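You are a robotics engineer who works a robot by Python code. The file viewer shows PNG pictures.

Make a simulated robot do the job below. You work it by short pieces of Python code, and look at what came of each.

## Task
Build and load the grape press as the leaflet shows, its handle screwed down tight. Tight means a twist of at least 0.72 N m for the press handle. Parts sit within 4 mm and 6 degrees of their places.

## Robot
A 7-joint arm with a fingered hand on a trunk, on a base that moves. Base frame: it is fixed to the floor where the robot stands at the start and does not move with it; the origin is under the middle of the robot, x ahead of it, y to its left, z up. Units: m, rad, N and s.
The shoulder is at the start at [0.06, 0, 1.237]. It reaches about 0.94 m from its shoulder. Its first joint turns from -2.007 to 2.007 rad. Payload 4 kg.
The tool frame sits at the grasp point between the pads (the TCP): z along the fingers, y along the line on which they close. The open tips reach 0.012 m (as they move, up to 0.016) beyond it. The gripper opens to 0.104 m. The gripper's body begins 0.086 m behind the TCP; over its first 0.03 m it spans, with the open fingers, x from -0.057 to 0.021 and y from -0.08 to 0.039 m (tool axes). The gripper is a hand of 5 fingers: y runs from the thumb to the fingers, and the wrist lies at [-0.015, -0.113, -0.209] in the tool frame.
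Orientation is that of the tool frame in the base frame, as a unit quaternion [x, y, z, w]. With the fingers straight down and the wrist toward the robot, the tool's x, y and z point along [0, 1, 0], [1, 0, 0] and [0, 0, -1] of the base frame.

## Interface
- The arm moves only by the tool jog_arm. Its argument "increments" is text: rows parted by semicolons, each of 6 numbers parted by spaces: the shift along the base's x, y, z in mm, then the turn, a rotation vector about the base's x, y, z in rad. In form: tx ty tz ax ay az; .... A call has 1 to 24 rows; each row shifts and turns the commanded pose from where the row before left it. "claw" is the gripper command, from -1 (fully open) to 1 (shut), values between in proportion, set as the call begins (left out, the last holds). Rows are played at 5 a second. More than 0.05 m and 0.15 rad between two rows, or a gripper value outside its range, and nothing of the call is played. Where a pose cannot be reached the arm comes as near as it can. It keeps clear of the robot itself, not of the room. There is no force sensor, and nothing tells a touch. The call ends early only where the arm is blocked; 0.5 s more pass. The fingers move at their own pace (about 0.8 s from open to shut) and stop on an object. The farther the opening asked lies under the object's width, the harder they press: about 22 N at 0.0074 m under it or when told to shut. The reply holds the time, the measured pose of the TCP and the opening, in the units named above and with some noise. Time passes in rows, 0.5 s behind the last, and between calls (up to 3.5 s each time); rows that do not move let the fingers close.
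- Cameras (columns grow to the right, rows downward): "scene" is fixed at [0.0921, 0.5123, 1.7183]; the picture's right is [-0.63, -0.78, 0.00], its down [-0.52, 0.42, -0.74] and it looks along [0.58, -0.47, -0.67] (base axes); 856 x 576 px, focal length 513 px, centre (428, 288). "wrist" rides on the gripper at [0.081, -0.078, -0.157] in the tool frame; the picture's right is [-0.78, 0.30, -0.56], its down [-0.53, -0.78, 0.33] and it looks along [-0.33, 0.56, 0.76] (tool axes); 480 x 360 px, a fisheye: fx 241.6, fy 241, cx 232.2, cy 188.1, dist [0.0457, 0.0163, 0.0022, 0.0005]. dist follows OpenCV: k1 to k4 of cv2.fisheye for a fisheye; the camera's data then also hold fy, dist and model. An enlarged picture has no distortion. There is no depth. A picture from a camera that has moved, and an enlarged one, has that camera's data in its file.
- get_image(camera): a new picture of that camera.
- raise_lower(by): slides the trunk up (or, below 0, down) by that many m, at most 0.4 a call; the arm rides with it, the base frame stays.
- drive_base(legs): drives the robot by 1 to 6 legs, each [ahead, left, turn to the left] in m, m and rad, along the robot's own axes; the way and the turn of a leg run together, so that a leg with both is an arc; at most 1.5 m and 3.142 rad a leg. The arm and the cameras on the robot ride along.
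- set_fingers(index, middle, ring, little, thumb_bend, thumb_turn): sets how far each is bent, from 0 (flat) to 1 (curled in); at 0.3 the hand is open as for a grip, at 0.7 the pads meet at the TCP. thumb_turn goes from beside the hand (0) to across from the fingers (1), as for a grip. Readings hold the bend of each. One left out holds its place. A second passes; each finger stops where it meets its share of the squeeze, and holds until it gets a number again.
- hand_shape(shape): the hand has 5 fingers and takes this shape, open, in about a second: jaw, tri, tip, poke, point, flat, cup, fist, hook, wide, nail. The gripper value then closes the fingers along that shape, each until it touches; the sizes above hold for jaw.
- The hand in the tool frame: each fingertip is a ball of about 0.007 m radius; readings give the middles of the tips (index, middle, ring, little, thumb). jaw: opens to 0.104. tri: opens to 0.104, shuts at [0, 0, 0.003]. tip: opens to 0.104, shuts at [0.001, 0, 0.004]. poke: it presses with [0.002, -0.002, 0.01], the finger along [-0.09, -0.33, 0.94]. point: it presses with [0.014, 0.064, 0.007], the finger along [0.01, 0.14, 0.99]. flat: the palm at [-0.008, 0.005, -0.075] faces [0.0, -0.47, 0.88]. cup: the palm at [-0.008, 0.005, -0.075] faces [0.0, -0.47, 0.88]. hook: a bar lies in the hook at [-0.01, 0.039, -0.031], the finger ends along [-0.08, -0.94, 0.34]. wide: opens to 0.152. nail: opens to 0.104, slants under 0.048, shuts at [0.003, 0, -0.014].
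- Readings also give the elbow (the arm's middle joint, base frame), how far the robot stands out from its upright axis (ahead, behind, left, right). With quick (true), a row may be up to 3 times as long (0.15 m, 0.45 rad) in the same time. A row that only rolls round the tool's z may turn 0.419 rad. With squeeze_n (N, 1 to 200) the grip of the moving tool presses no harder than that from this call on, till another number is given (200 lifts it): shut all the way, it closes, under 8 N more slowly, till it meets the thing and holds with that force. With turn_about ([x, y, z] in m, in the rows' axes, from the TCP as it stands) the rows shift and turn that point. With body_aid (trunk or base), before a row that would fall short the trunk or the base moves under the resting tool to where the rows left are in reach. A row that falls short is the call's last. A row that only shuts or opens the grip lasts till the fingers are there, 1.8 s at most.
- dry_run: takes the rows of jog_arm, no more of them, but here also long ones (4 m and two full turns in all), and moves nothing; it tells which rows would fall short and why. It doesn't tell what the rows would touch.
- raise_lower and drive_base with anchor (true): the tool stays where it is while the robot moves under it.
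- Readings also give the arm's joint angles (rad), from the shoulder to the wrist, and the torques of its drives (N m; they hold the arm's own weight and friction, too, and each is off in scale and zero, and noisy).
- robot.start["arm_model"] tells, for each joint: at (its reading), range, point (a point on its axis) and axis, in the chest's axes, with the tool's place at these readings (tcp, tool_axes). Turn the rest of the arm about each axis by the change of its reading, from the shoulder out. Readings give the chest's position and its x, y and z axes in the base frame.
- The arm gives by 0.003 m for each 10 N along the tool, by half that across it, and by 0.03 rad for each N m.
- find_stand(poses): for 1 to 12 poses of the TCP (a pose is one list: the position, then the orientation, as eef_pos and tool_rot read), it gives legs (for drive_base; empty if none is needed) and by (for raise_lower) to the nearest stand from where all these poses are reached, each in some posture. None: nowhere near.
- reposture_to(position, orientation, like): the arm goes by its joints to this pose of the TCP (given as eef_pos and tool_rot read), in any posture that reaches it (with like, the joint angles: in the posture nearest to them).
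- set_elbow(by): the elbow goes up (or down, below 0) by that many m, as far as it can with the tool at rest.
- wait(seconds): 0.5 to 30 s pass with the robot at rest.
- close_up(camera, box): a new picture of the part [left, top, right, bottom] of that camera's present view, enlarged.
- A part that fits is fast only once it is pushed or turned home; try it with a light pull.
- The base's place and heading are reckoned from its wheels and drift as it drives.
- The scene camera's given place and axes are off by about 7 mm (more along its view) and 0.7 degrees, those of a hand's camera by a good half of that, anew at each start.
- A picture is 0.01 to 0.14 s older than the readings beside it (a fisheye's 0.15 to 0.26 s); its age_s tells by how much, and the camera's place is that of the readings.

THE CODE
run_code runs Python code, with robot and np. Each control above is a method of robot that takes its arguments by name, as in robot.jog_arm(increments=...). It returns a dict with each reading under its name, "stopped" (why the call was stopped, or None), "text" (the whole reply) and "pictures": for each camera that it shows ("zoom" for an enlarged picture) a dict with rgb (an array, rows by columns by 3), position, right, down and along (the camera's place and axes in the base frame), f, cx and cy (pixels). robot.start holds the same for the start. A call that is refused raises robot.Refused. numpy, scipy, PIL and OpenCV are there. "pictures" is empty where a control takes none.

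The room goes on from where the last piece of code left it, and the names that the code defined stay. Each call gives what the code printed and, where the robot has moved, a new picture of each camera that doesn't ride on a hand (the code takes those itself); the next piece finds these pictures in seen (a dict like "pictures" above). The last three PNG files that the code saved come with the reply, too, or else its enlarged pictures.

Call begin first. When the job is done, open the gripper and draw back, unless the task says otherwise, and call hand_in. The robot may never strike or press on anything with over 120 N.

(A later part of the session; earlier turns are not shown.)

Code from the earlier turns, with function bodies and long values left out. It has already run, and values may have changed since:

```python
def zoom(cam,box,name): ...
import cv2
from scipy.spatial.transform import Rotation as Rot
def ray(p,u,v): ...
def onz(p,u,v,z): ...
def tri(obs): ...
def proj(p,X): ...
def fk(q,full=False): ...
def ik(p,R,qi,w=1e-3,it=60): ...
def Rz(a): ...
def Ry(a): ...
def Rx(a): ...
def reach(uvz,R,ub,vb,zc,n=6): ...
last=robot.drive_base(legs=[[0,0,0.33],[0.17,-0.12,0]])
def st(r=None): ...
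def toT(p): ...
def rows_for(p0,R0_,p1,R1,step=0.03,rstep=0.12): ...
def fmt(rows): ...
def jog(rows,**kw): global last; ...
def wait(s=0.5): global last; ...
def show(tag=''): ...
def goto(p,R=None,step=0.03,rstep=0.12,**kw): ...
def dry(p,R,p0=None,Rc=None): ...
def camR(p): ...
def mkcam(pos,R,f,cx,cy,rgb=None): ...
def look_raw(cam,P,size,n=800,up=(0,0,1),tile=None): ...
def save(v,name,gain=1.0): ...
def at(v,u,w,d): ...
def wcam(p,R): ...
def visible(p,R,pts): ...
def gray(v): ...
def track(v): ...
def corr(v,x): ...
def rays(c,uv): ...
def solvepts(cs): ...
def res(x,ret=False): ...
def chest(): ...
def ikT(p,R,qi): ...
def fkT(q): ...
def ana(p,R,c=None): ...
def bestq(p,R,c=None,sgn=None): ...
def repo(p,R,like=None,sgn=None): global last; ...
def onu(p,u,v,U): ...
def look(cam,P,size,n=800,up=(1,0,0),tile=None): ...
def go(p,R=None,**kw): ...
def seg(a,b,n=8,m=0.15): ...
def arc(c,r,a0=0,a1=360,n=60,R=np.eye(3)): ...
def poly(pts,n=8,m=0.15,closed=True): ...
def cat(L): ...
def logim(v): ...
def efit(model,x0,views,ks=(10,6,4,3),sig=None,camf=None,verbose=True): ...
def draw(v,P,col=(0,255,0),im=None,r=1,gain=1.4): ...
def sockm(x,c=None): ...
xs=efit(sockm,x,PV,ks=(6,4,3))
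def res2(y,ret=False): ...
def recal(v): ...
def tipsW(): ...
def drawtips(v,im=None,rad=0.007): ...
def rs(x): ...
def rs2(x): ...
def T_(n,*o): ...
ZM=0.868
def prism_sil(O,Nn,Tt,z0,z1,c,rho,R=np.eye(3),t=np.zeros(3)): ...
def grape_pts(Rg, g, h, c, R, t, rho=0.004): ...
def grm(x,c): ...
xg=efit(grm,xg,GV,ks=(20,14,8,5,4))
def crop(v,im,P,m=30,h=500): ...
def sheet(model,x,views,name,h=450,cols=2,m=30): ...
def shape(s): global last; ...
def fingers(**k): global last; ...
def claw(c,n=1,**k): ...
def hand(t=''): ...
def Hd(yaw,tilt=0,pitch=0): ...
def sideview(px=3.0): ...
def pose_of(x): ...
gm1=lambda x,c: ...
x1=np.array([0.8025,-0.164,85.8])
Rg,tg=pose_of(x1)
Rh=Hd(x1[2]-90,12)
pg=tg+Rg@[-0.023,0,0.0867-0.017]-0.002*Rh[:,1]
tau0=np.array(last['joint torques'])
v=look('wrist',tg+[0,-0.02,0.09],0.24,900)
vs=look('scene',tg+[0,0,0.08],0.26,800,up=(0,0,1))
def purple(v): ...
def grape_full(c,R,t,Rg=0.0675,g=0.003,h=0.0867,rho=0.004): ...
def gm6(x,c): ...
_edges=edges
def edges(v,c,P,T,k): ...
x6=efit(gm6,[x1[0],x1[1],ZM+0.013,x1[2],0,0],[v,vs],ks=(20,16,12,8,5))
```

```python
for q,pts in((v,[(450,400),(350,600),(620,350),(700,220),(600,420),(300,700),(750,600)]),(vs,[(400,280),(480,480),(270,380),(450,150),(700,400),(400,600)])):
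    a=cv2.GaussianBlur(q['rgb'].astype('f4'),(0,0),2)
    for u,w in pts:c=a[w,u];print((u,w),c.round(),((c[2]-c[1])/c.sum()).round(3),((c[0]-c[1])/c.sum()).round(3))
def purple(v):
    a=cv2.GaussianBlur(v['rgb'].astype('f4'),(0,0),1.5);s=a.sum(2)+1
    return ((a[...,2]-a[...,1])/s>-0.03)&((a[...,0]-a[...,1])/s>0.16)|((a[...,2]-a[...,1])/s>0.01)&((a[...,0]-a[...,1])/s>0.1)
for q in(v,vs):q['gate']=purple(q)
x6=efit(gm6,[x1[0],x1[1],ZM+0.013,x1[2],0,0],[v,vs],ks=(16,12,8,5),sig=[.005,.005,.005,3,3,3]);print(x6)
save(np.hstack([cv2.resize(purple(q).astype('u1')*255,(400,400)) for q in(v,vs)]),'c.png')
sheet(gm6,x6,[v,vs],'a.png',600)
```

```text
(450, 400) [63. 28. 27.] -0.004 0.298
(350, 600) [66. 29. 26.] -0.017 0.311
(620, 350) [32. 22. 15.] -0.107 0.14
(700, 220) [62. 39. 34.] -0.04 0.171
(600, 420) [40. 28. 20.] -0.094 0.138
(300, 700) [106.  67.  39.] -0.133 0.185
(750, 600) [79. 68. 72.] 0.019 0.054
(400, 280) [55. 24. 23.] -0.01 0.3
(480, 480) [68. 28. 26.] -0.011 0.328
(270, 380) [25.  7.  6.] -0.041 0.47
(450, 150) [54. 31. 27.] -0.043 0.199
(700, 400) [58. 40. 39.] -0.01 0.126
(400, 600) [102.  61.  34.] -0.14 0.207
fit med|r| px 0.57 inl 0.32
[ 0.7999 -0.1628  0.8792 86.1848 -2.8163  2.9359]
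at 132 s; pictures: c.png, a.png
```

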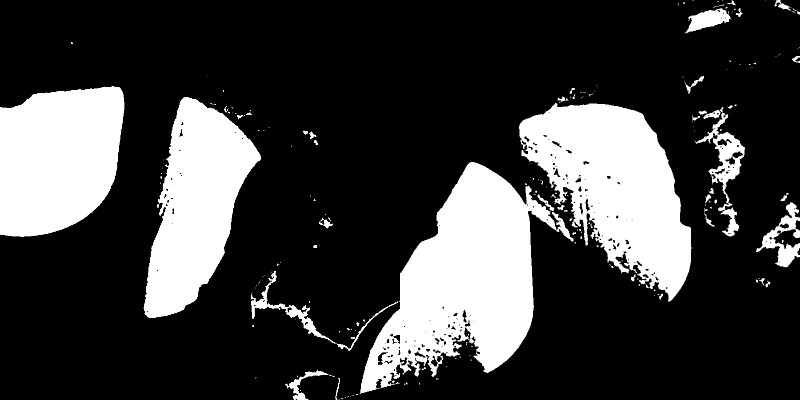

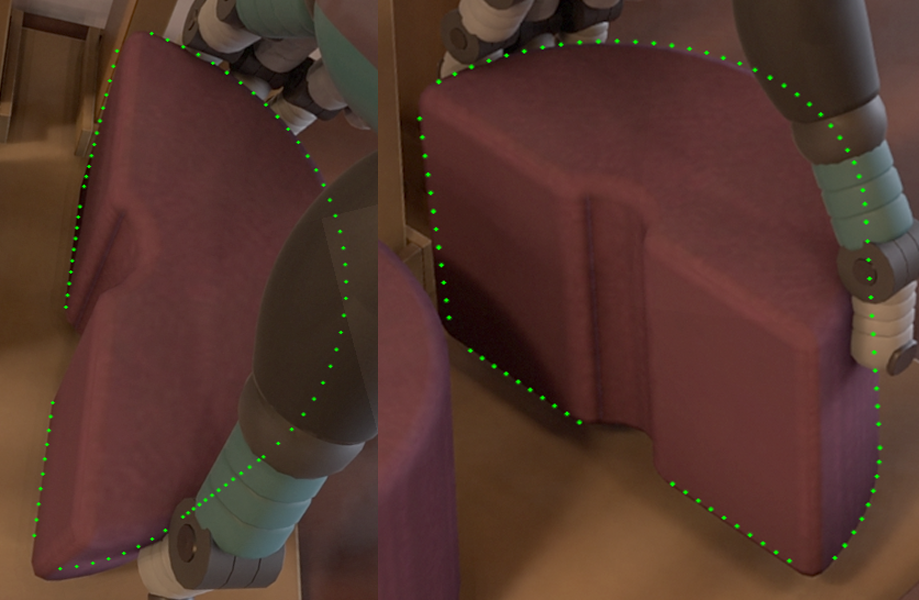

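```python
def purple(v):
    a=cv2.GaussianBlur(v['rgb'].astype('f4'),(0,0),2);s=a.sum(2)+1;b=(a[...,2]-a[...,1])/s;r=(a[...,0]-a[...,1])/s
    return (b>-0.03)&(r>0.2)|(b>0.01)&(r>0.1)|(b>-0.07)&(r>0.31)
def x2T(x):return Rot.from_rotvec(np.radians([x[4],x[5],0])).as_matrix()@Rz(x[3]),np.array(x[:3],float)
def T2x(R,t):
    z=R[:,2];ax=np.cross([0,0,1],z);n=np.linalg.norm(ax);rv=ax/max(n,1e-12)*np.arctan2(n,z[2])
    M=Rot.from_rotvec(-rv).as_matrix()@R;return np.r_[t,np.degrees(np.arctan2(M[1,0],M[0,0])),np.degrees(rv[:2])]
def inhand(x):
    p,R=st();Ro,t=x2T(x);return R.T@Ro,R.T@(t-p)
def held(G):
    p,R=st();return T2x(R@G[0],p+R@G[1])
def toolfor(G,x):
    Ro,t=x2T(x);R=Ro@G[0].T;return t-R@G[1],R
def seegrape(x,name='a.png',scene=True,sig=[.005,.005,.005,3,3,3]):
    c=np.array(x[:3])+x2T(x)[0]@[-0.02,0,0.05]
    vv=[look('wrist',c,0.24,800)]+([look('scene',c,0.24,800,up=(0,0,1))] if scene else [])
    for q in vv:q['gate']=purple(q)
    x=efit(gm6,x,vv,ks=(14,10,7,5),sig=sig);sheet(gm6,x,vv,name,600,m=90);return x,vv
G=inhand(x6);print(G[1])
wait(4);hand()
x6,vv=seegrape(held(G));print(x6,inhand(x6)[1])
```

```text
[ 0.0098 -0.0006  0.0727]
 w 0.1221 bend [0.23, 0.28, 0.27, 0.24, 0.04, 0.98] tips [[6, 72, -5], [-11, 64, 0], [-27, 65, -1], [-43, 62, -23], [-2, -67, -3]]
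fit med|r| px 0.68 inl 0.46
[ 0.8005 -0.1616  0.8789 86.7265 -2.5162  1.6755] [ 0.0112 -0.      0.0732]
at 136 s; pictures: scene, a.png
```

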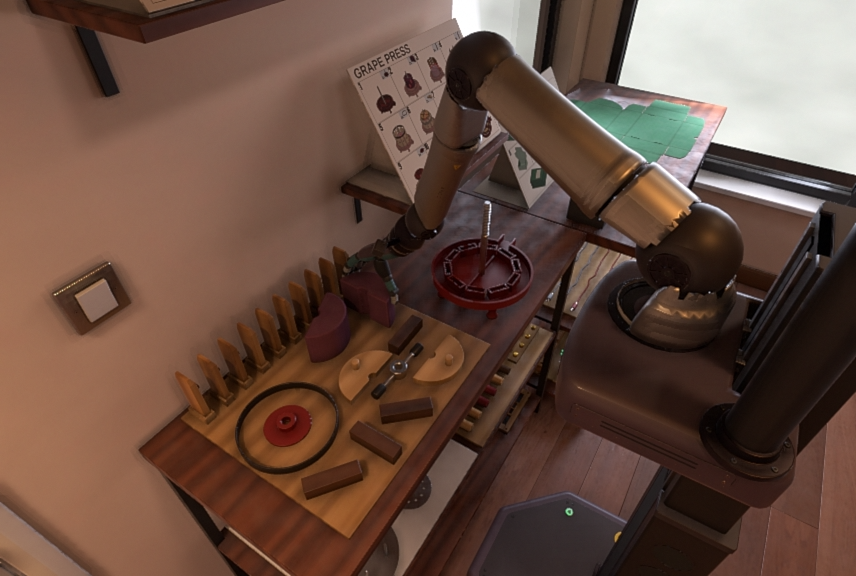

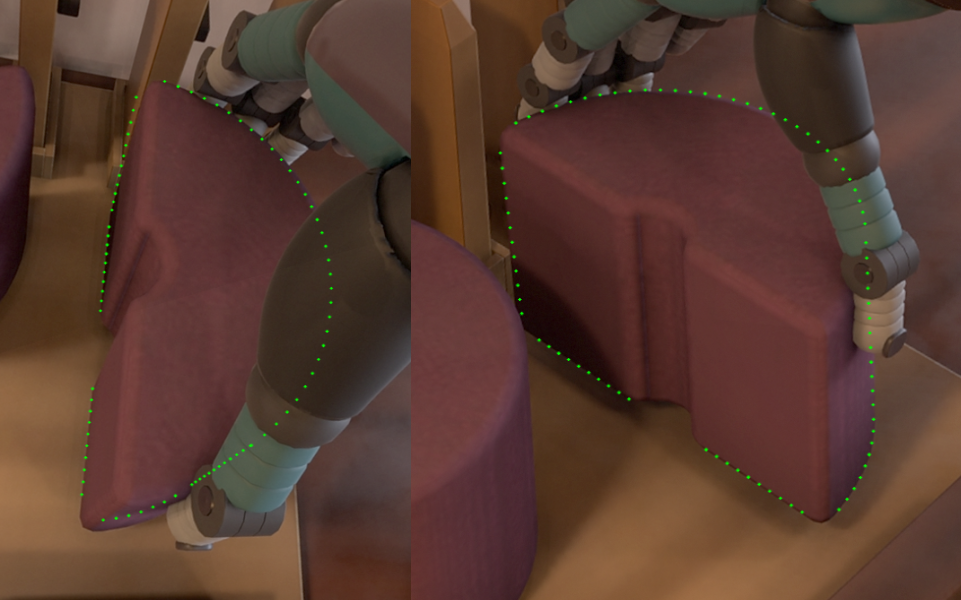

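```python
def flow(a,b,mask):
    ga,gb=[cv2.cvtColor(q['rgb'],cv2.COLOR_RGB2GRAY) for q in(a,b)]
    return ga,gb
G=inhand(x6);xa=x6.copy()
wait(4);hand()
x6,vv2=seegrape(held(G));print(x6,inhand(x6)[1])
wait(4);hand()
x6,vv2=seegrape(held(inhand(x6)));print(x6,inhand(x6)[1])
```

```text
w 0.1217 bend [0.24, 0.28, 0.27, 0.24, 0.04, 0.98] tips [[6, 72, -5], [-11, 64, 0], [-27, 65, -1], [-43, 62, -23], [0, -67, -3]]
fit med|r| px 0.62 inl 0.41
[ 0.8001 -0.1603  0.8792 86.6298 -1.8118  1.8222] [ 0.0125 -0.0005  0.0732]
 w 0.1221 bend [0.24, 0.28, 0.27, 0.24, 0.04, 0.98] tips [[7, 70, -5], [-11, 64, 0], [-27, 65, -1], [-43, 62, -23], [-1, -68, -3]]
fit med|r| px 0.55 inl 0.43
[ 0.7999 -0.161   0.879  86.6626 -2.2845  1.9249] [ 0.0117 -0.0007  0.0732]
at 144 s; pictures: scene, a.png
```

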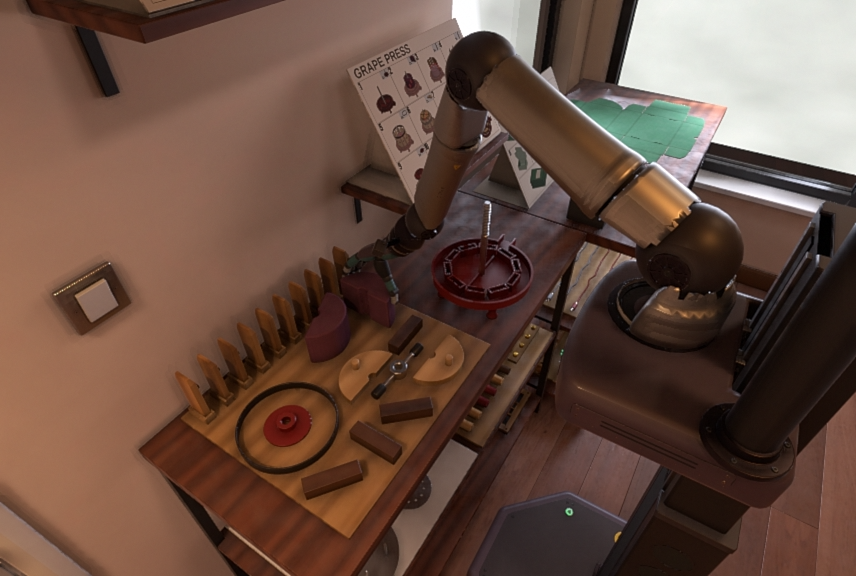

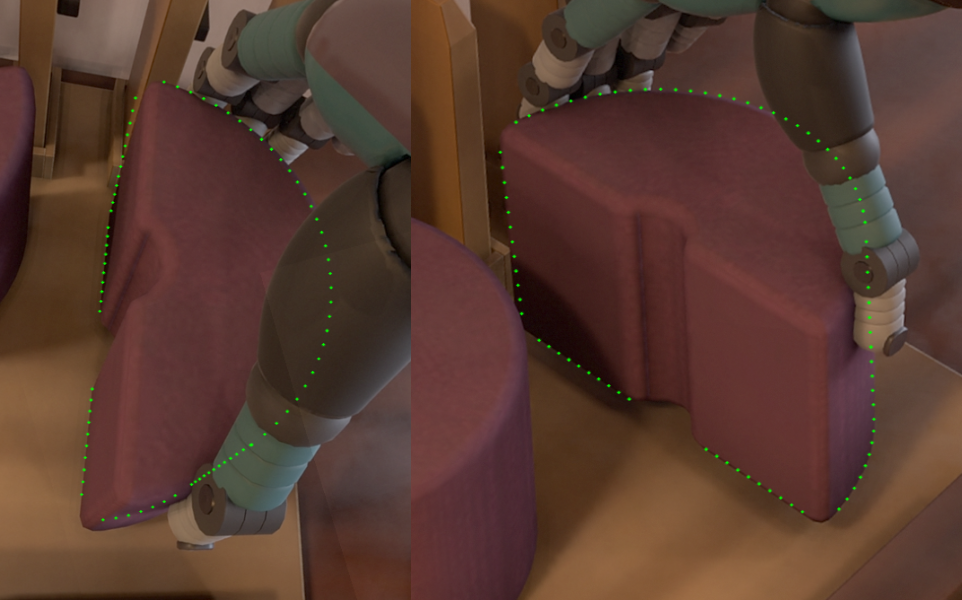

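```python
G=inhand(x6)
CU,CV,YP=xs[0],xs[1],xs[3];ZF=0.909
p,R=st()
go(p+[-0.004,0,0.05],R,step=0.008);hand()
go([0.70,-0.18,1.10],R,step=0.012);hand()
pt,Rt=toolfor(G,[CU+0.018,CV,ZF+0.15,180+YP,0,-2.0]);print(pt,Rt)
go([pt[0],-0.22,pt[2]],Rt,step=0.012,rstep=0.06);show();hand();wait()
x6,vv=seegrape(held(G));print(x6,inhand(x6)[1])
```

```text
w 0.1225 bend [0.24, 0.28, 0.27, 0.24, 0.04, 0.98] tips [[7, 70, -5], [-11, 63, 0], [-27, 65, -1], [-43, 62, -23], [0, -68, -3]]
 w 0.1226 bend [0.24, 0.28, 0.27, 0.24, 0.04, 0.98] tips [[7, 70, -5], [-11, 63, 0], [-27, 65, -1], [-43, 62, -23], [0, -68, -3]]
[ 0.6781 -0.409   1.128 ] [[-0.9767  0.0226 -0.2134]
 [ 0.0173  0.9995  0.0268]
 [ 0.2139  0.0224 -0.9766]]
goto err [0.0006 0.0022 0.0022] [ 0.2661  0.0702 -0.2941]
 p [ 0.6787 -0.2178  1.1302] w 0.1216 q [ 0.394  0.909 -0.047  1.353  0.583  1.396 -2.152]
 w 0.1216 bend [0.25, 0.29, 0.27, 0.24, 0.05, 0.98] tips [[6, 69, -4], [-10, 63, 1], [-27, 65, -1], [-43, 62, -23], [-1, -67, -3]]
fit med|r| px 0.57 inl 0.49
[  0.6478  -0.2156   1.0609 179.7701   2.0498   0.374 ] [ 0.015  -0.0003  0.0743]
at 156 s; pictures: scene, a.png
```

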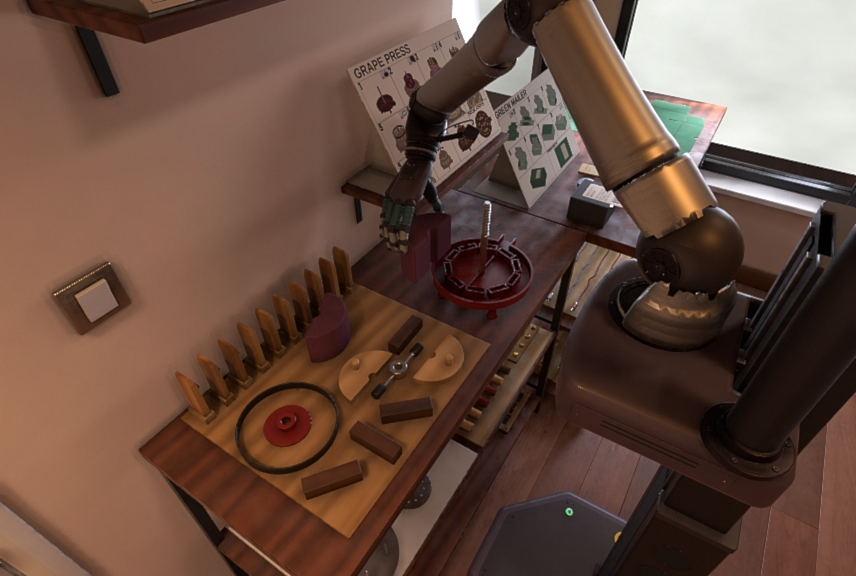

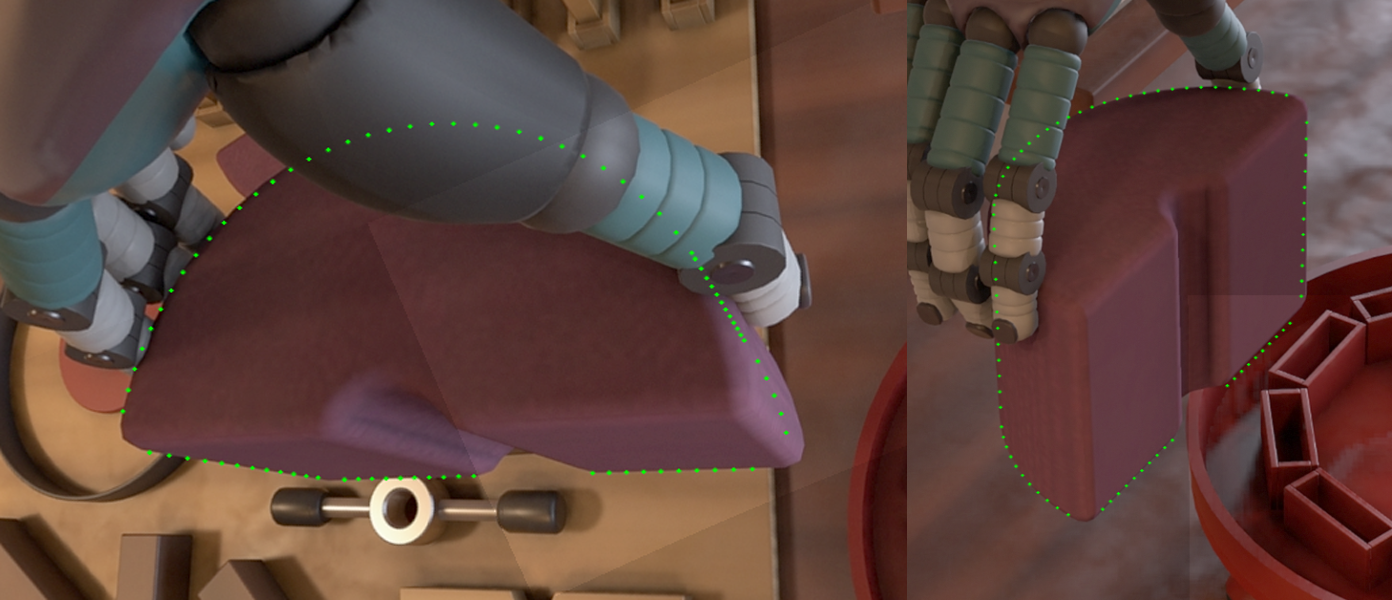

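```python
G=inhand(x6)
pt,Rt=toolfor(G,[CU+0.018,CV,ZF+0.15,180+YP,0,-1.0]);print(pt)
go([pt[0],-0.25,pt[2]],Rt,step=0.01);go(pt,Rt,step=0.012);show()
pt,Rt=toolfor(G,[CU+0.004,CV,ZF+0.14,180+YP,0,-1.0]);go(pt,Rt,step=0.004)
pt,Rt=toolfor(G,[CU+0.004,CV,ZF+0.06,180+YP,0,-1.0]);go(pt,Rt,step=0.008);wait();show();hand()
x6,vv=seegrape(held(G));print(x6,inhand(x6)[1])
vs=look('scene',[0.70,-0.41,1.07],0.36,900,up=(0,0,1));save(vs,'b.png',1.4)
v=look('wrist',[0.66,-0.41,0.98],0.26,900);save(v,'c.png',1.5)
```

```text
[ 0.6799 -0.4076  1.1291]
 p [ 0.6799 -0.4075  1.1289] w 0.1204 q [ 0.639  1.155 -0.127  0.841  0.501  1.707 -2.267]
 p [ 0.666  -0.408   1.0399] w 0.1204 q [ 0.656  1.281 -0.11   0.873  0.482  1.564 -2.327]
 w 0.1204 bend [0.25, 0.29, 0.27, 0.24, 0.07, 0.98] tips [[6, 69, -4], [-11, 62, 2], [-27, 65, -1], [-43, 62, -23], [-1, -68, -3]]
fit med|r| px 0.38 inl 0.27
[  0.6347  -0.4068   0.9705 178.4586   1.2398   2.0203] [0.0171 0.0008 0.0742]
at 165 s; pictures: scene, a.png, b.png, c.png
```

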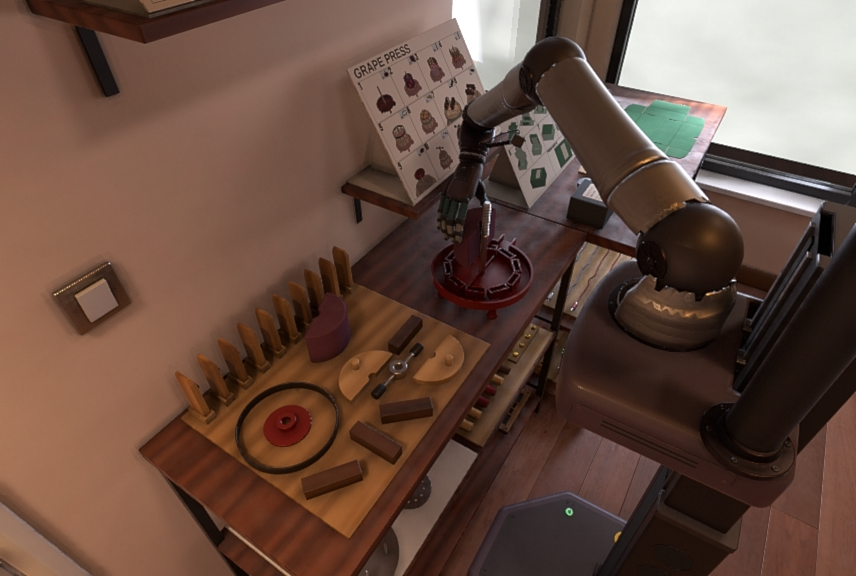

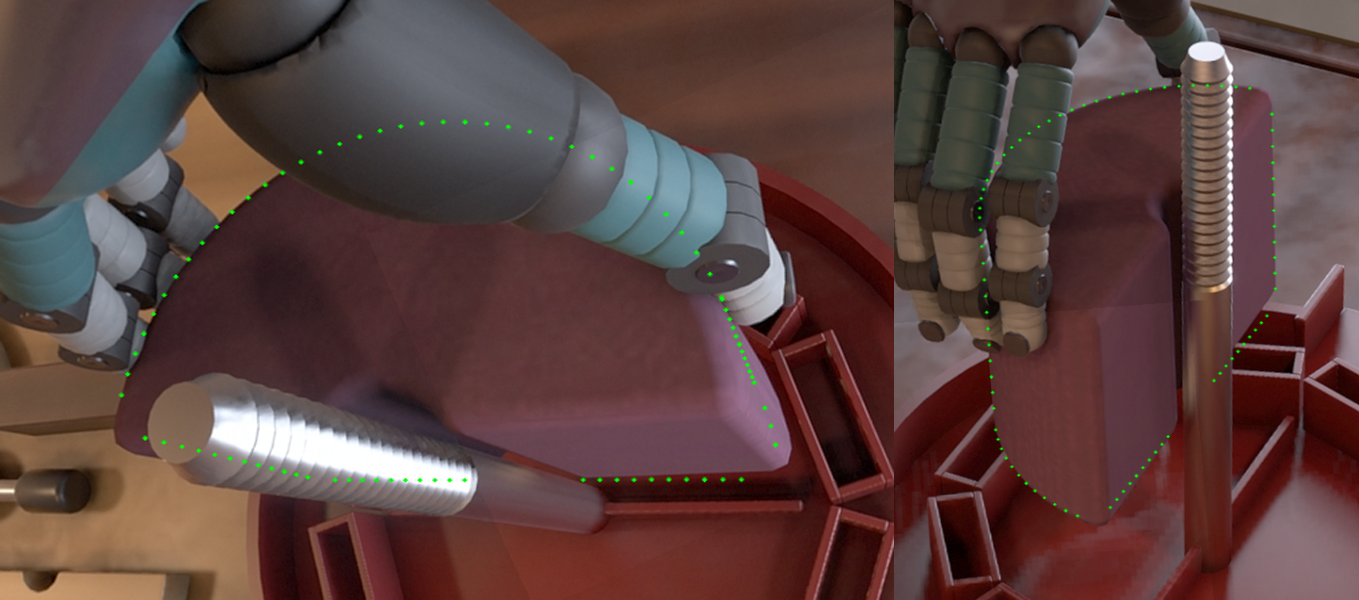

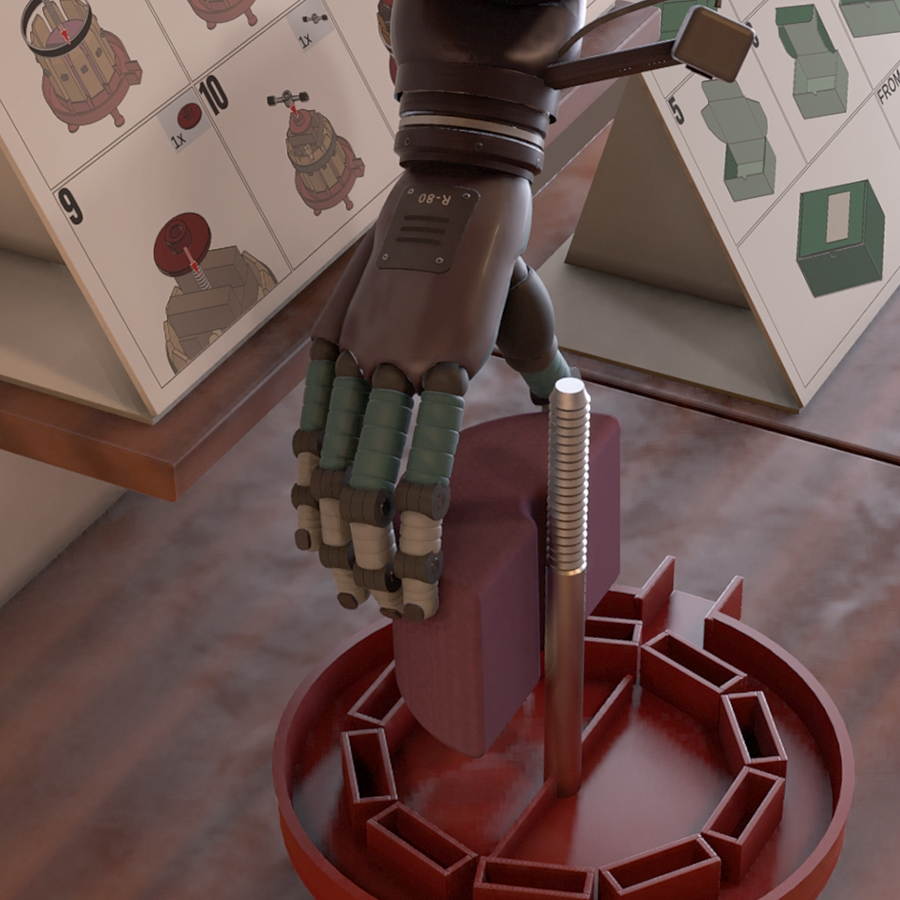

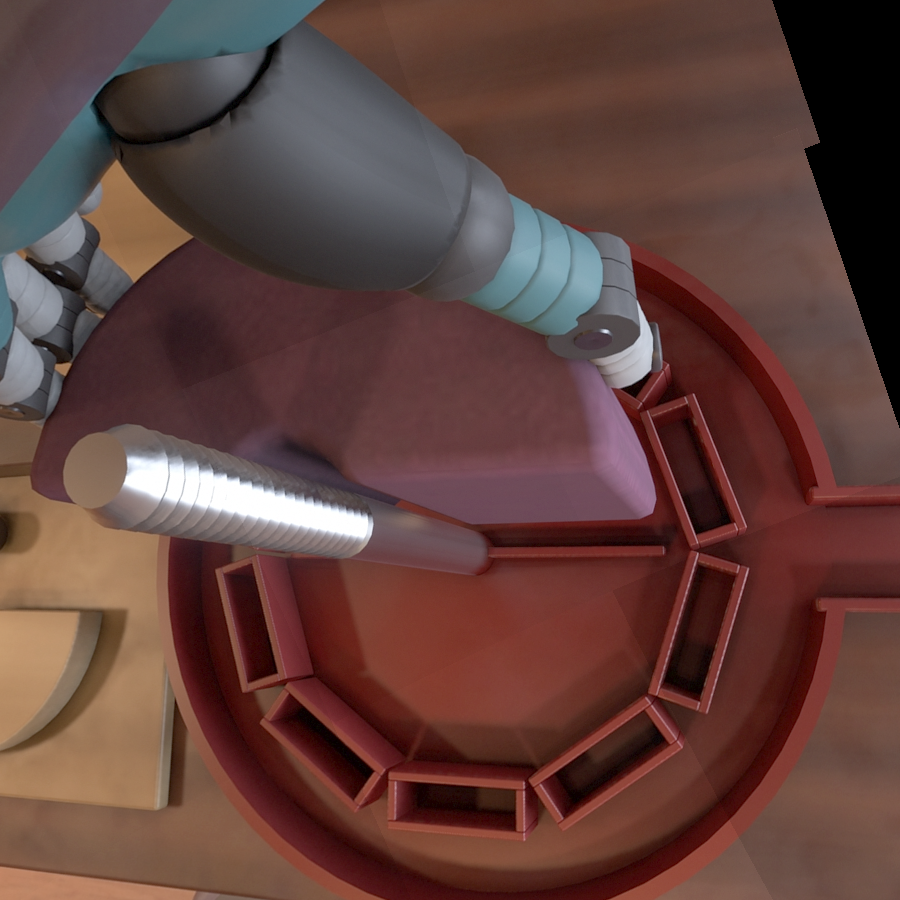

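```python
def fitsock(v,ks=(8,6,4,3),x0=None):
    g=v.pop('gate',None);x0=xs if x0 is None else x0
    x=efit(sockm,x0,[v],ks=ks,sig=[.01,.01,1e-6,3,1e-6,1e-6,1e-6,1e-6]);v['gate']=g;return x
print(fitsock(v)[:4],fitsock(vs)[:4])
for q in vv:q['gate']=None
x6b=efit(gm6,held(G),vv,ks=(7,5,4),sig=[.003,.003,.003,2,2,2]);print(held(G),x6b);sheet(gm6,x6b,vv,'a.png',600,m=60)
```

```text
fit med|r| px 0.58 inl 0.76
fit med|r| px 0.35 inl 0.87
[ 0.6331 -0.4077  0.9315 -0.4682] [ 0.6331 -0.4078  0.9315 -0.6992]
fit med|r| px 0.63 inl 0.65
[  0.6367  -0.4079   0.97   179.7145   0.0954  -0.6874] [  0.6348  -0.4069   0.9705 179.9956   0.1035   0.3163]
at 165 s; pictures: a.png
```

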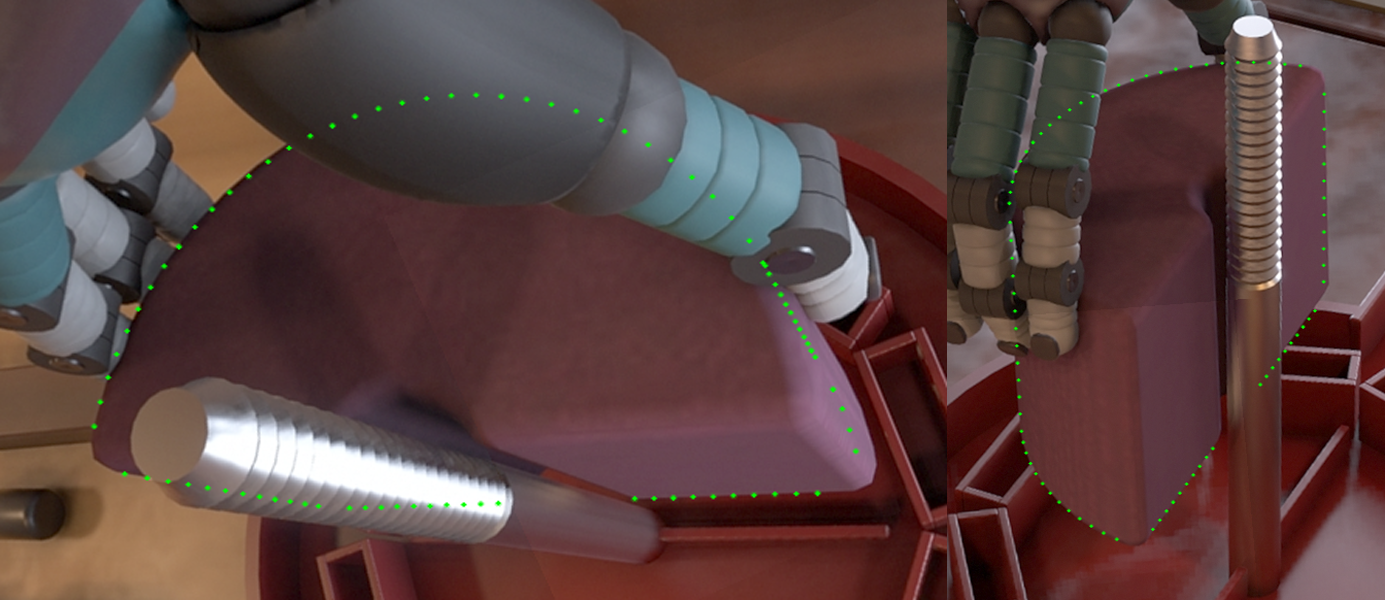

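```python
G=inhand(x6b);p,R=st()
goto(p+[-0.0003,-0.0004,-0.035],R,step=0.005);show();print(held(G),last['joint torques'])
goto(p+[-0.0006,-0.0005,-0.056],R,step=0.003);show();print(held(G),last['joint torques'])
goto(p+[-0.0006,-0.0005,-0.0625],R,step=0.002);wait();show();print(held(G),last['joint torques']);hand()
def seegrape(x,name='a.png',scene=True,sig=[.003,.003,.003,2,2,2],ks=(7,5,4)):
    c=np.array(x[:3])+x2T(x)[0]@[-0.02,0,0.05]
    vv=[look('wrist',c,0.24,800)]+([look('scene',c,0.24,800,up=(0,0,1))] if scene else [])
    x=efit(gm6,x,vv,ks=ks,sig=sig);sheet(gm6,x,vv,name,600,m=90);return x,vv
x6,vv=seegrape(held(G));print(x6)
vs=look('scene',[0.70,-0.41,1.07],0.36,700,up=(0,0,1));save(vs,'b.png',1.4)
```

```text
p [ 0.6657 -0.408   1.0051] w 0.1203 q [ 0.649  1.356 -0.133  0.831  0.506  1.539 -2.347]
[  0.6345  -0.4069   0.9357 179.9956   0.1035   0.3163] [-0.37, -28.12, 0.39, -7.22, 0.66, 1.14, -0.08]
 p [ 0.6644 -0.4091  0.9842] w 0.1209 q [ 0.654  1.405 -0.126  0.794  0.504  1.525 -2.349]
[  0.6332  -0.408    0.9148 179.9956   0.1035   0.3163] [-0.42, -28.14, 0.34, -7.08, 0.64, 1.16, -0.16]
 p [ 0.6655 -0.4095  0.979 ] w 0.1211 q [ 0.658  1.421 -0.122  0.775  0.504  1.532 -2.347]
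[  0.6344  -0.4081   0.9096 179.974    0.328    0.2755] [-1.39, -24.76, 1.05, -6.28, 0.81, 0.46, -0.22]
 w 0.1211 bend [0.25, 0.29, 0.27, 0.24, 0.07, 0.98] tips [[6, 69, -4], [-11, 60, 1], [-27, 65, -1], [-43, 62, -23], [-1, -68, -3]]
fit med|r| px 0.81 inl 0.65
[  0.6345  -0.4081   0.9106 180.7537   0.8797  -0.1056]
at 171 s; pictures: scene, a.png, b.png
```

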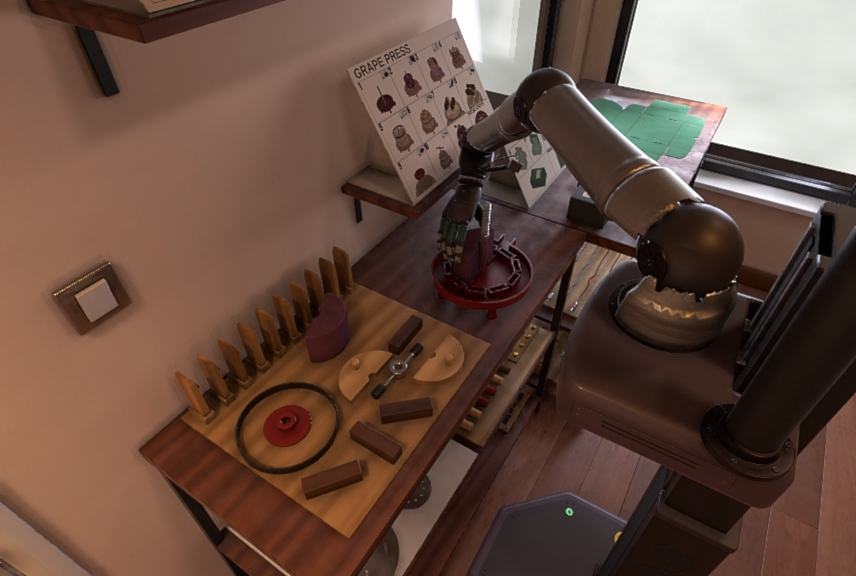

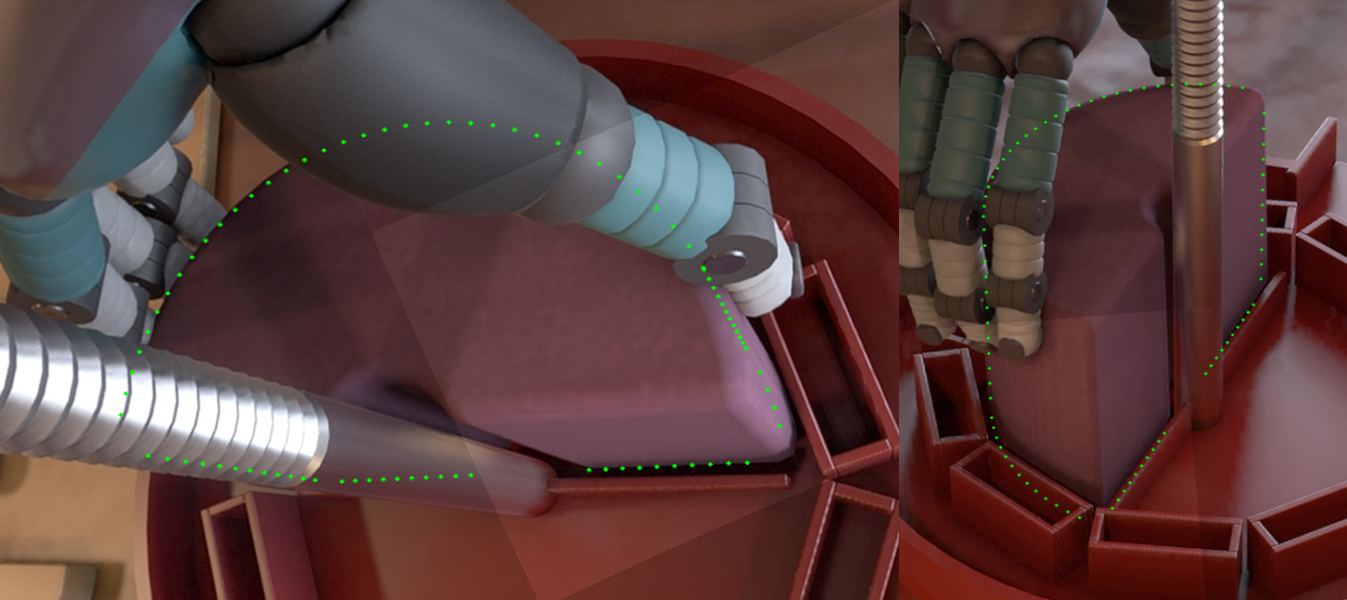

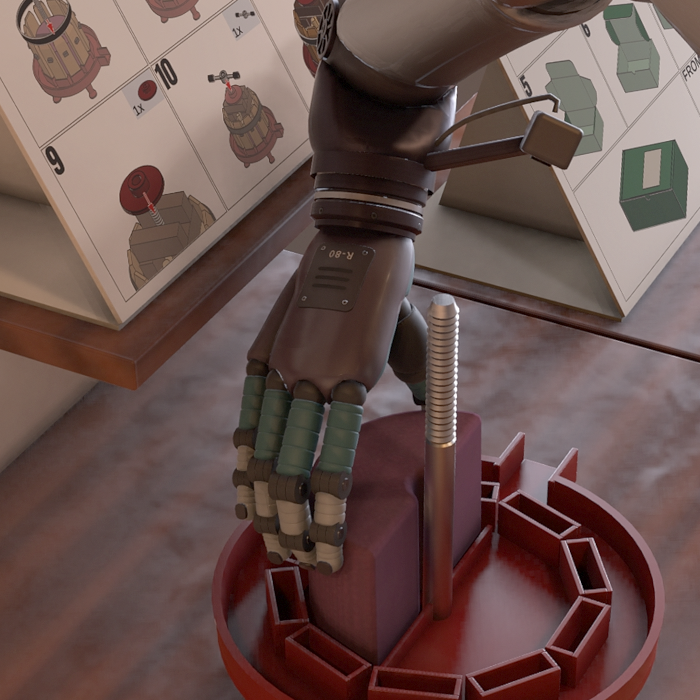

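```python
claw(-0.7,2);claw(-0.9,3);hand()
p,R=st();goto(p+[0,0,0.04],R,step=0.008);goto(p+[-0.005,0,0.17],R,step=0.02);wait()
x6,vv=seegrape([CU+0.001,CV,0.91,180,0,0]);print(x6)
go([0.66,-0.22,1.16],Hd(0,12),step=0.03);show()
```

```text
w 0.1444 bend [0.17, 0.19, 0.16, 0.03, 0.0, 1.0] tips [[6, 79, -11], [-10, 79, -10], [-27, 80, -14], [-45, 76, -35], [0, -81, -11]]
goto err [-0.003   0.0019  0.0004] [0. 0. 0.]
fit med|r| px 0.64 inl 0.78
[  0.6338  -0.406    0.9106 180.2997   2.2602   0.8364]
 p [ 0.659  -0.2194  1.1618] w 0.1444 q [ 0.408  0.45  -0.08   2.086  1.435  0.464 -1.674]
at 181 s; pictures: scene, a.png
```

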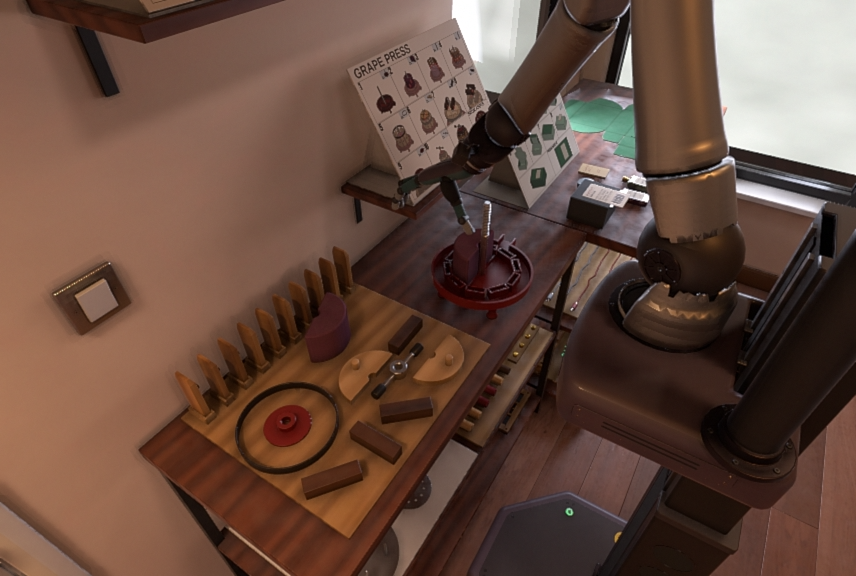

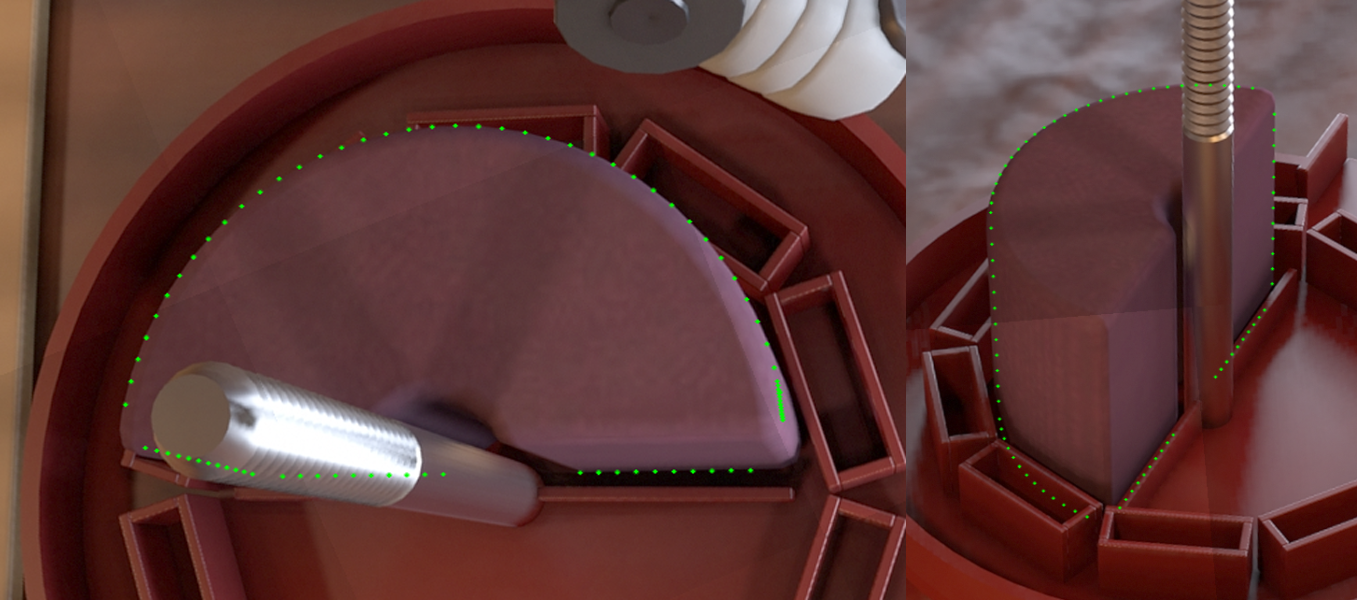

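```python
x1=xg[:3].copy();Rg,tg=pose_of(x1);Rh=Hd(x1[2]-90,12)
pg=tg+Rg@[-0.021,0,0.0867-0.0205]-0.002*Rh[:,1]
print(bestq(pg,Rh,sgn=1),bestq(pg,Rh,sgn=-1))
repo([0.70,-0.08,1.16],Rh,sgn=-1)
go(pg+[0,0,0.085],Rh);wait();show()
v=look('wrist',tg+[-0.02,0,0.06],0.24,900);vs=look('scene',tg+[0,0,0.06],0.26,800,up=(0,0,1))
gm1=lambda x,c:grape_full(c,Rz(x[2]),np.array([x[0],x[1],ZM]))
print(efit(gm1,x1,[v],ks=(12,8,5)))
x1=efit(gm1,x1,[v,vs],ks=(12,8,5));print(x1);sheet(gm1,x1,[v,vs],'a.png',600,m=120)
```

```text
[-0.4083  1.3133 -0.2527  1.2836 -0.8828  0.5312  2.4141] [-0.2474  1.2935 -0.      1.2836  1.9334 -0.6668 -0.5884]
repo p [ 0.7004 -0.0791  1.1595] w 0.1445 q [-0.262  0.527  0.051  1.953  2.047 -0.752 -0.693]
 p [ 0.8309 -0.07    1.0205] w 0.1445 q [-0.243  1.08   0.009  1.414  2.012 -0.707 -0.702]
fit med|r| px 0.49 inl 0.75
[ 0.8521 -0.0615 22.7926]
fit med|r| px 1.36 inl 0.55
[ 0.854  -0.0634 21.5624]
at 186 s; pictures: scene, a.png
```

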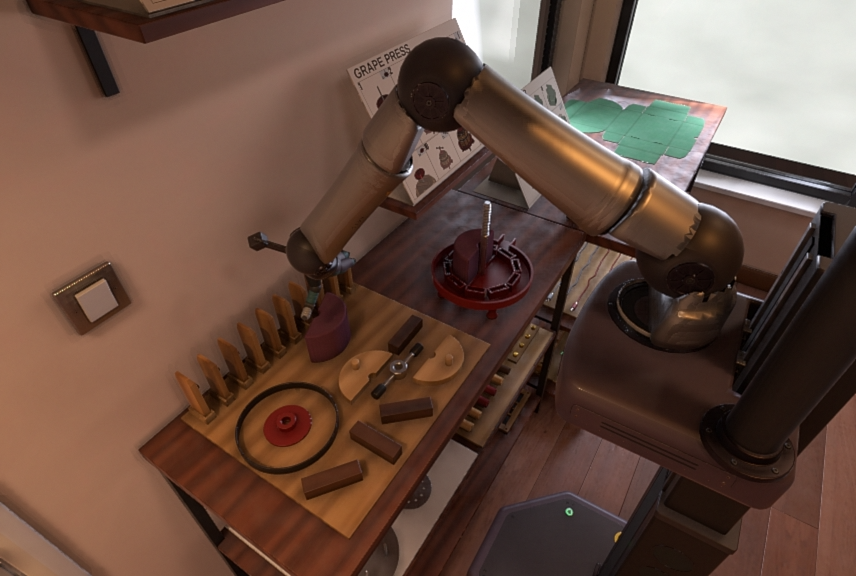

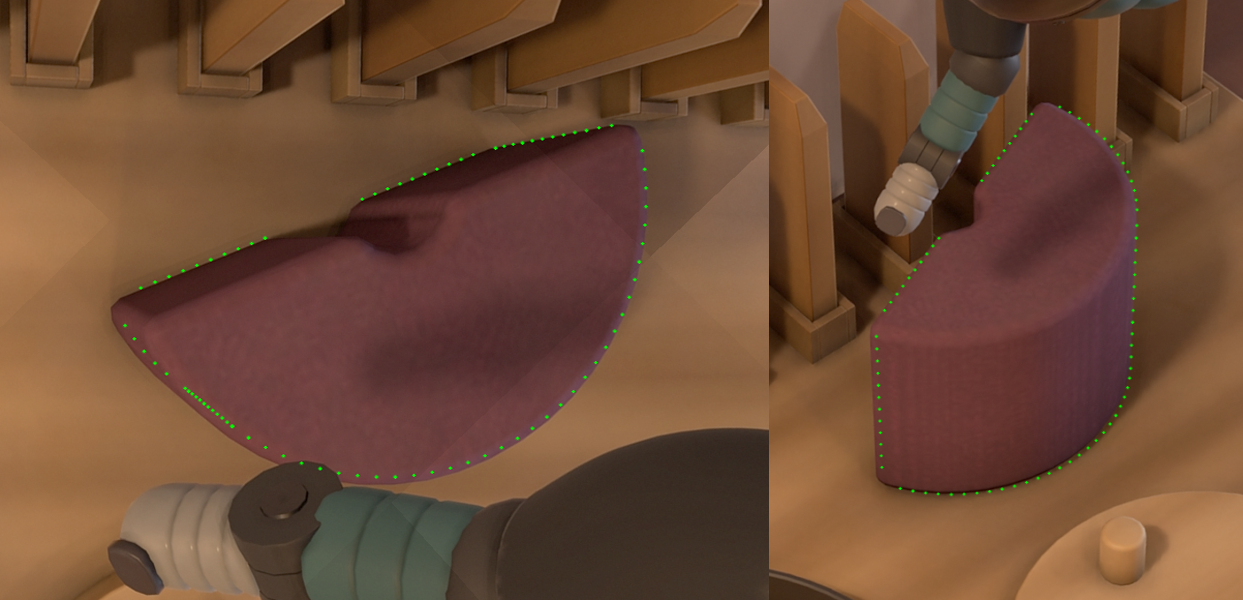

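```python
x1=np.array([0.853,-0.062,22.2]);Rg,tg=pose_of(x1);Rh=Hd(x1[2]-90,12)
pg=tg+Rg@[-0.021,0,0.0867-0.017]-0.002*Rh[:,1]
goto(pg+[0,0,0.04],Rh,step=0.012);goto(pg,Rh,step=0.008);show()
claw(-0.8,2);hand()
goto(pg+[0,0,-0.004],Rh,step=0.002);show()
for c in(-0.7,-0.6,-0.48): claw(c,3);hand(c)
goto(st()[0]+[0,0,0.018],Rh,step=0.004);wait(3);show();hand()
x6,vv=seegrape([x1[0],x1[1],ZM+0.013,x1[2],0,0],ks=(16,12,8,5),sig=[.004,.004,.004,3,3,3]);print(x6,inhand(x6)[1])
```

```text
goto err [ 0.0035  0.0007 -0.0024] [-0.2577 -0.0003 -0.5465]
 p [ 0.831  -0.0698  0.9388] w 0.1445 q [-0.26   1.269 -0.023  1.321  1.929 -0.634 -0.579]
 w 0.1325 bend [0.2, 0.23, 0.24, 0.18, 0.0, 1.0] tips [[6, 75, -8], [-11, 72, -5], [-28, 69, -5], [-43, 65, -26], [0, -70, -5]]
 p [ 0.8322 -0.0675  0.9351] w 0.1388 q [-0.265  1.286 -0.028  1.299  1.95  -0.637 -0.592]
-0.7 w 0.1408 bend [0.21, 0.21, 0.19, 0.09, 0.0, 1.0] tips [[6, 75, -8], [-10, 75, -6], [-28, 76, -11], [-44, 72, -32], [0, -81, -13]]
-0.6 w 0.1417 bend [0.2, 0.21, 0.19, 0.09, 0.0, 1.0] tips [[6, 75, -8], [-10, 75, -6], [-28, 76, -11], [-44, 72, -32], [-1, -82, -14]]
-0.48 w 0.1444 bend [0.21, 0.21, 0.19, 0.09, 0.0, 1.0] tips [[6, 75, -8], [-10, 75, -6], [-28, 76, -11], [-44, 72, -32], [-1, -83, -15]]
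 p [ 0.8327 -0.0678  0.9505] w 0.1397 q [-0.262  1.244 -0.019  1.326  1.951 -0.651 -0.607]
 w 0.1397 bend [0.21, 0.21, 0.19, 0.09, 0.0, 1.0] tips [[6, 75, -7], [-10, 75, -6], [-28, 76, -11], [-44, 72, -32], [1, -76, -8]]
fit med|r| px 0.66 inl 0.51
[ 0.8562 -0.0615  0.8814 24.2053 -0.8265 -3.8395] [0.0093 0.0034 0.0726]
at 215 s; pictures: scene, a.png
```

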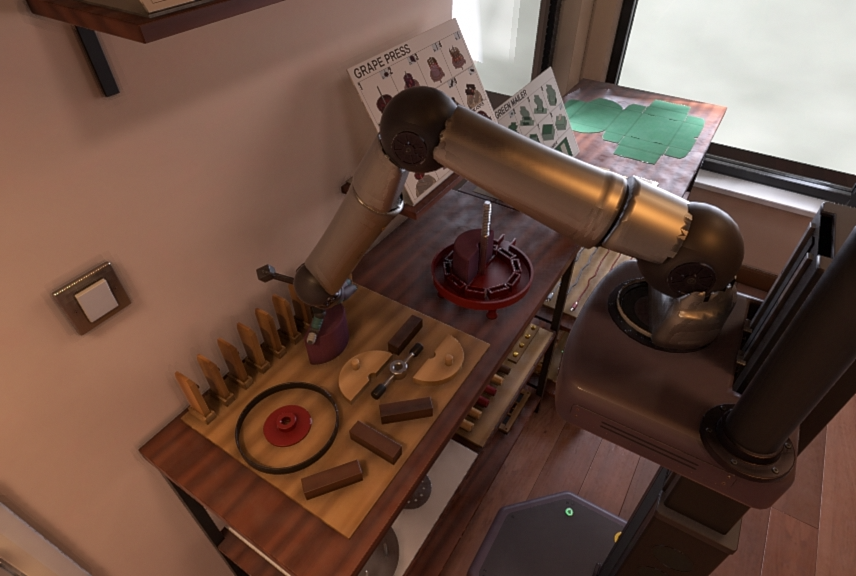

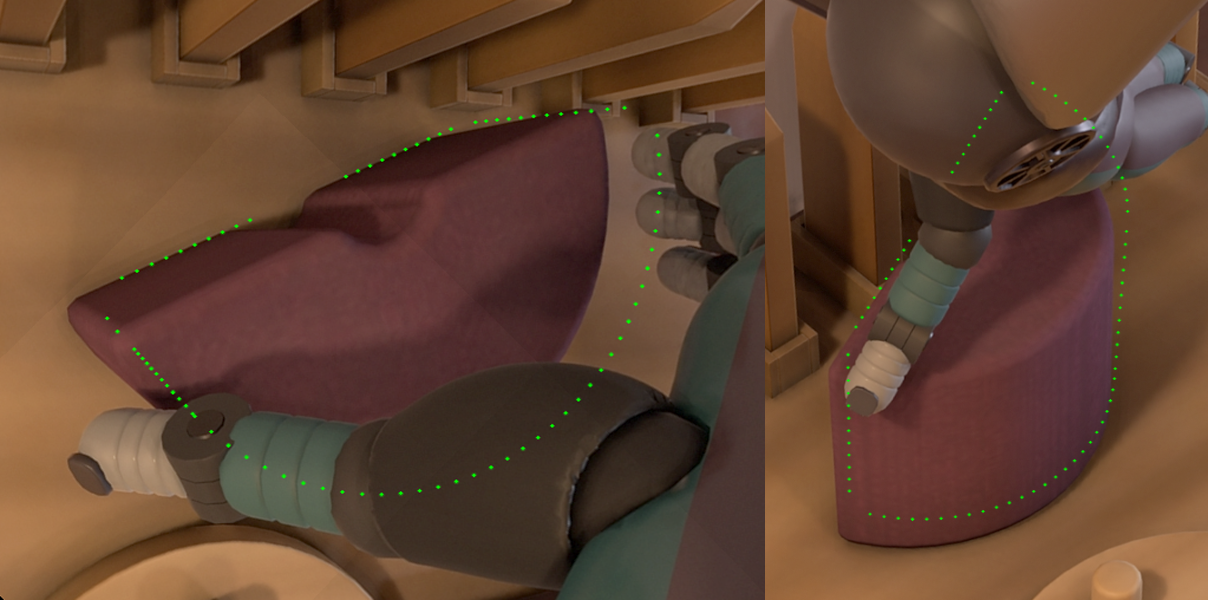

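```python
print(last['text'])
claw(-0.9,3);hand()
goto(st()[0]+[0,0,0.02],Rh,step=0.008);wait()
v=look('wrist',tg+[-0.02,0,0.06],0.24,900);vs=look('scene',tg+[0,0,0.06],0.26,800,up=(0,0,1))
xa=efit(gm1,x1,[v],ks=(16,12,8,5));print(xa,efit(gm1,x1,[vs],ks=(16,12,8,5)));sheet(gm1,xa,[v,vs],'a.png',600,m=120)
```

```text
time: 213.4
eef_pos: [0.8097, 0.2057, 0.9505]
tool_rot: [0.93, 0.351, 0.097, -0.038]
gripper_width: 0.1397
shape: wide
bend: [0.21, 0.21, 0.19, 0.09, 0.0, 1.0]
fingertips: [[0.0061, 0.0752, -0.0069], [-0.0103, 0.0747, -0.0058], [-0.028, 0.0759, -0.0111], [-0.0439, 0.072, -0.0317], [0.0013, -0.0762, -0.0078]]
joint angles: [-0.262, 1.244, -0.019, 1.326, 1.951, -0.651, -0.607]
joint torques: [-0.39, -23.52, -0.86, -4.76, -0.45, -0.71, -0.27]
elbow: [0.5301, 0.1478, 1.4474]
trunk travel left (down, up): [-0.916, 0.074]
robot x, y, heading: [0.2027, -0.0588, 0.34]
stands out: [0.704, 0.276, 0.276, 0.276]
chest position: [0.2031, -0.0567, 1.337]
chest axes: [[0.9421, 0.3353, -0.0021], [-0.3354, 0.9421, -0.0011], [0.0016, 0.0017, 1.0]]
 w 0.1444 bend [0.18, 0.19, 0.16, 0.03, 0.0, 1.0] tips [[6, 78, -11], [-10, 79, -10], [-28, 80, -13], [-44, 75, -34], [0, -80, -11]]
fit med|r| px 0.54 inl 0.68
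fit med|r| px 0.86 inl 0.79
[ 0.8538 -0.0577 24.1221] [ 0.8543 -0.0572 22.009 ]
at 220 s; pictures: scene, a.png
```

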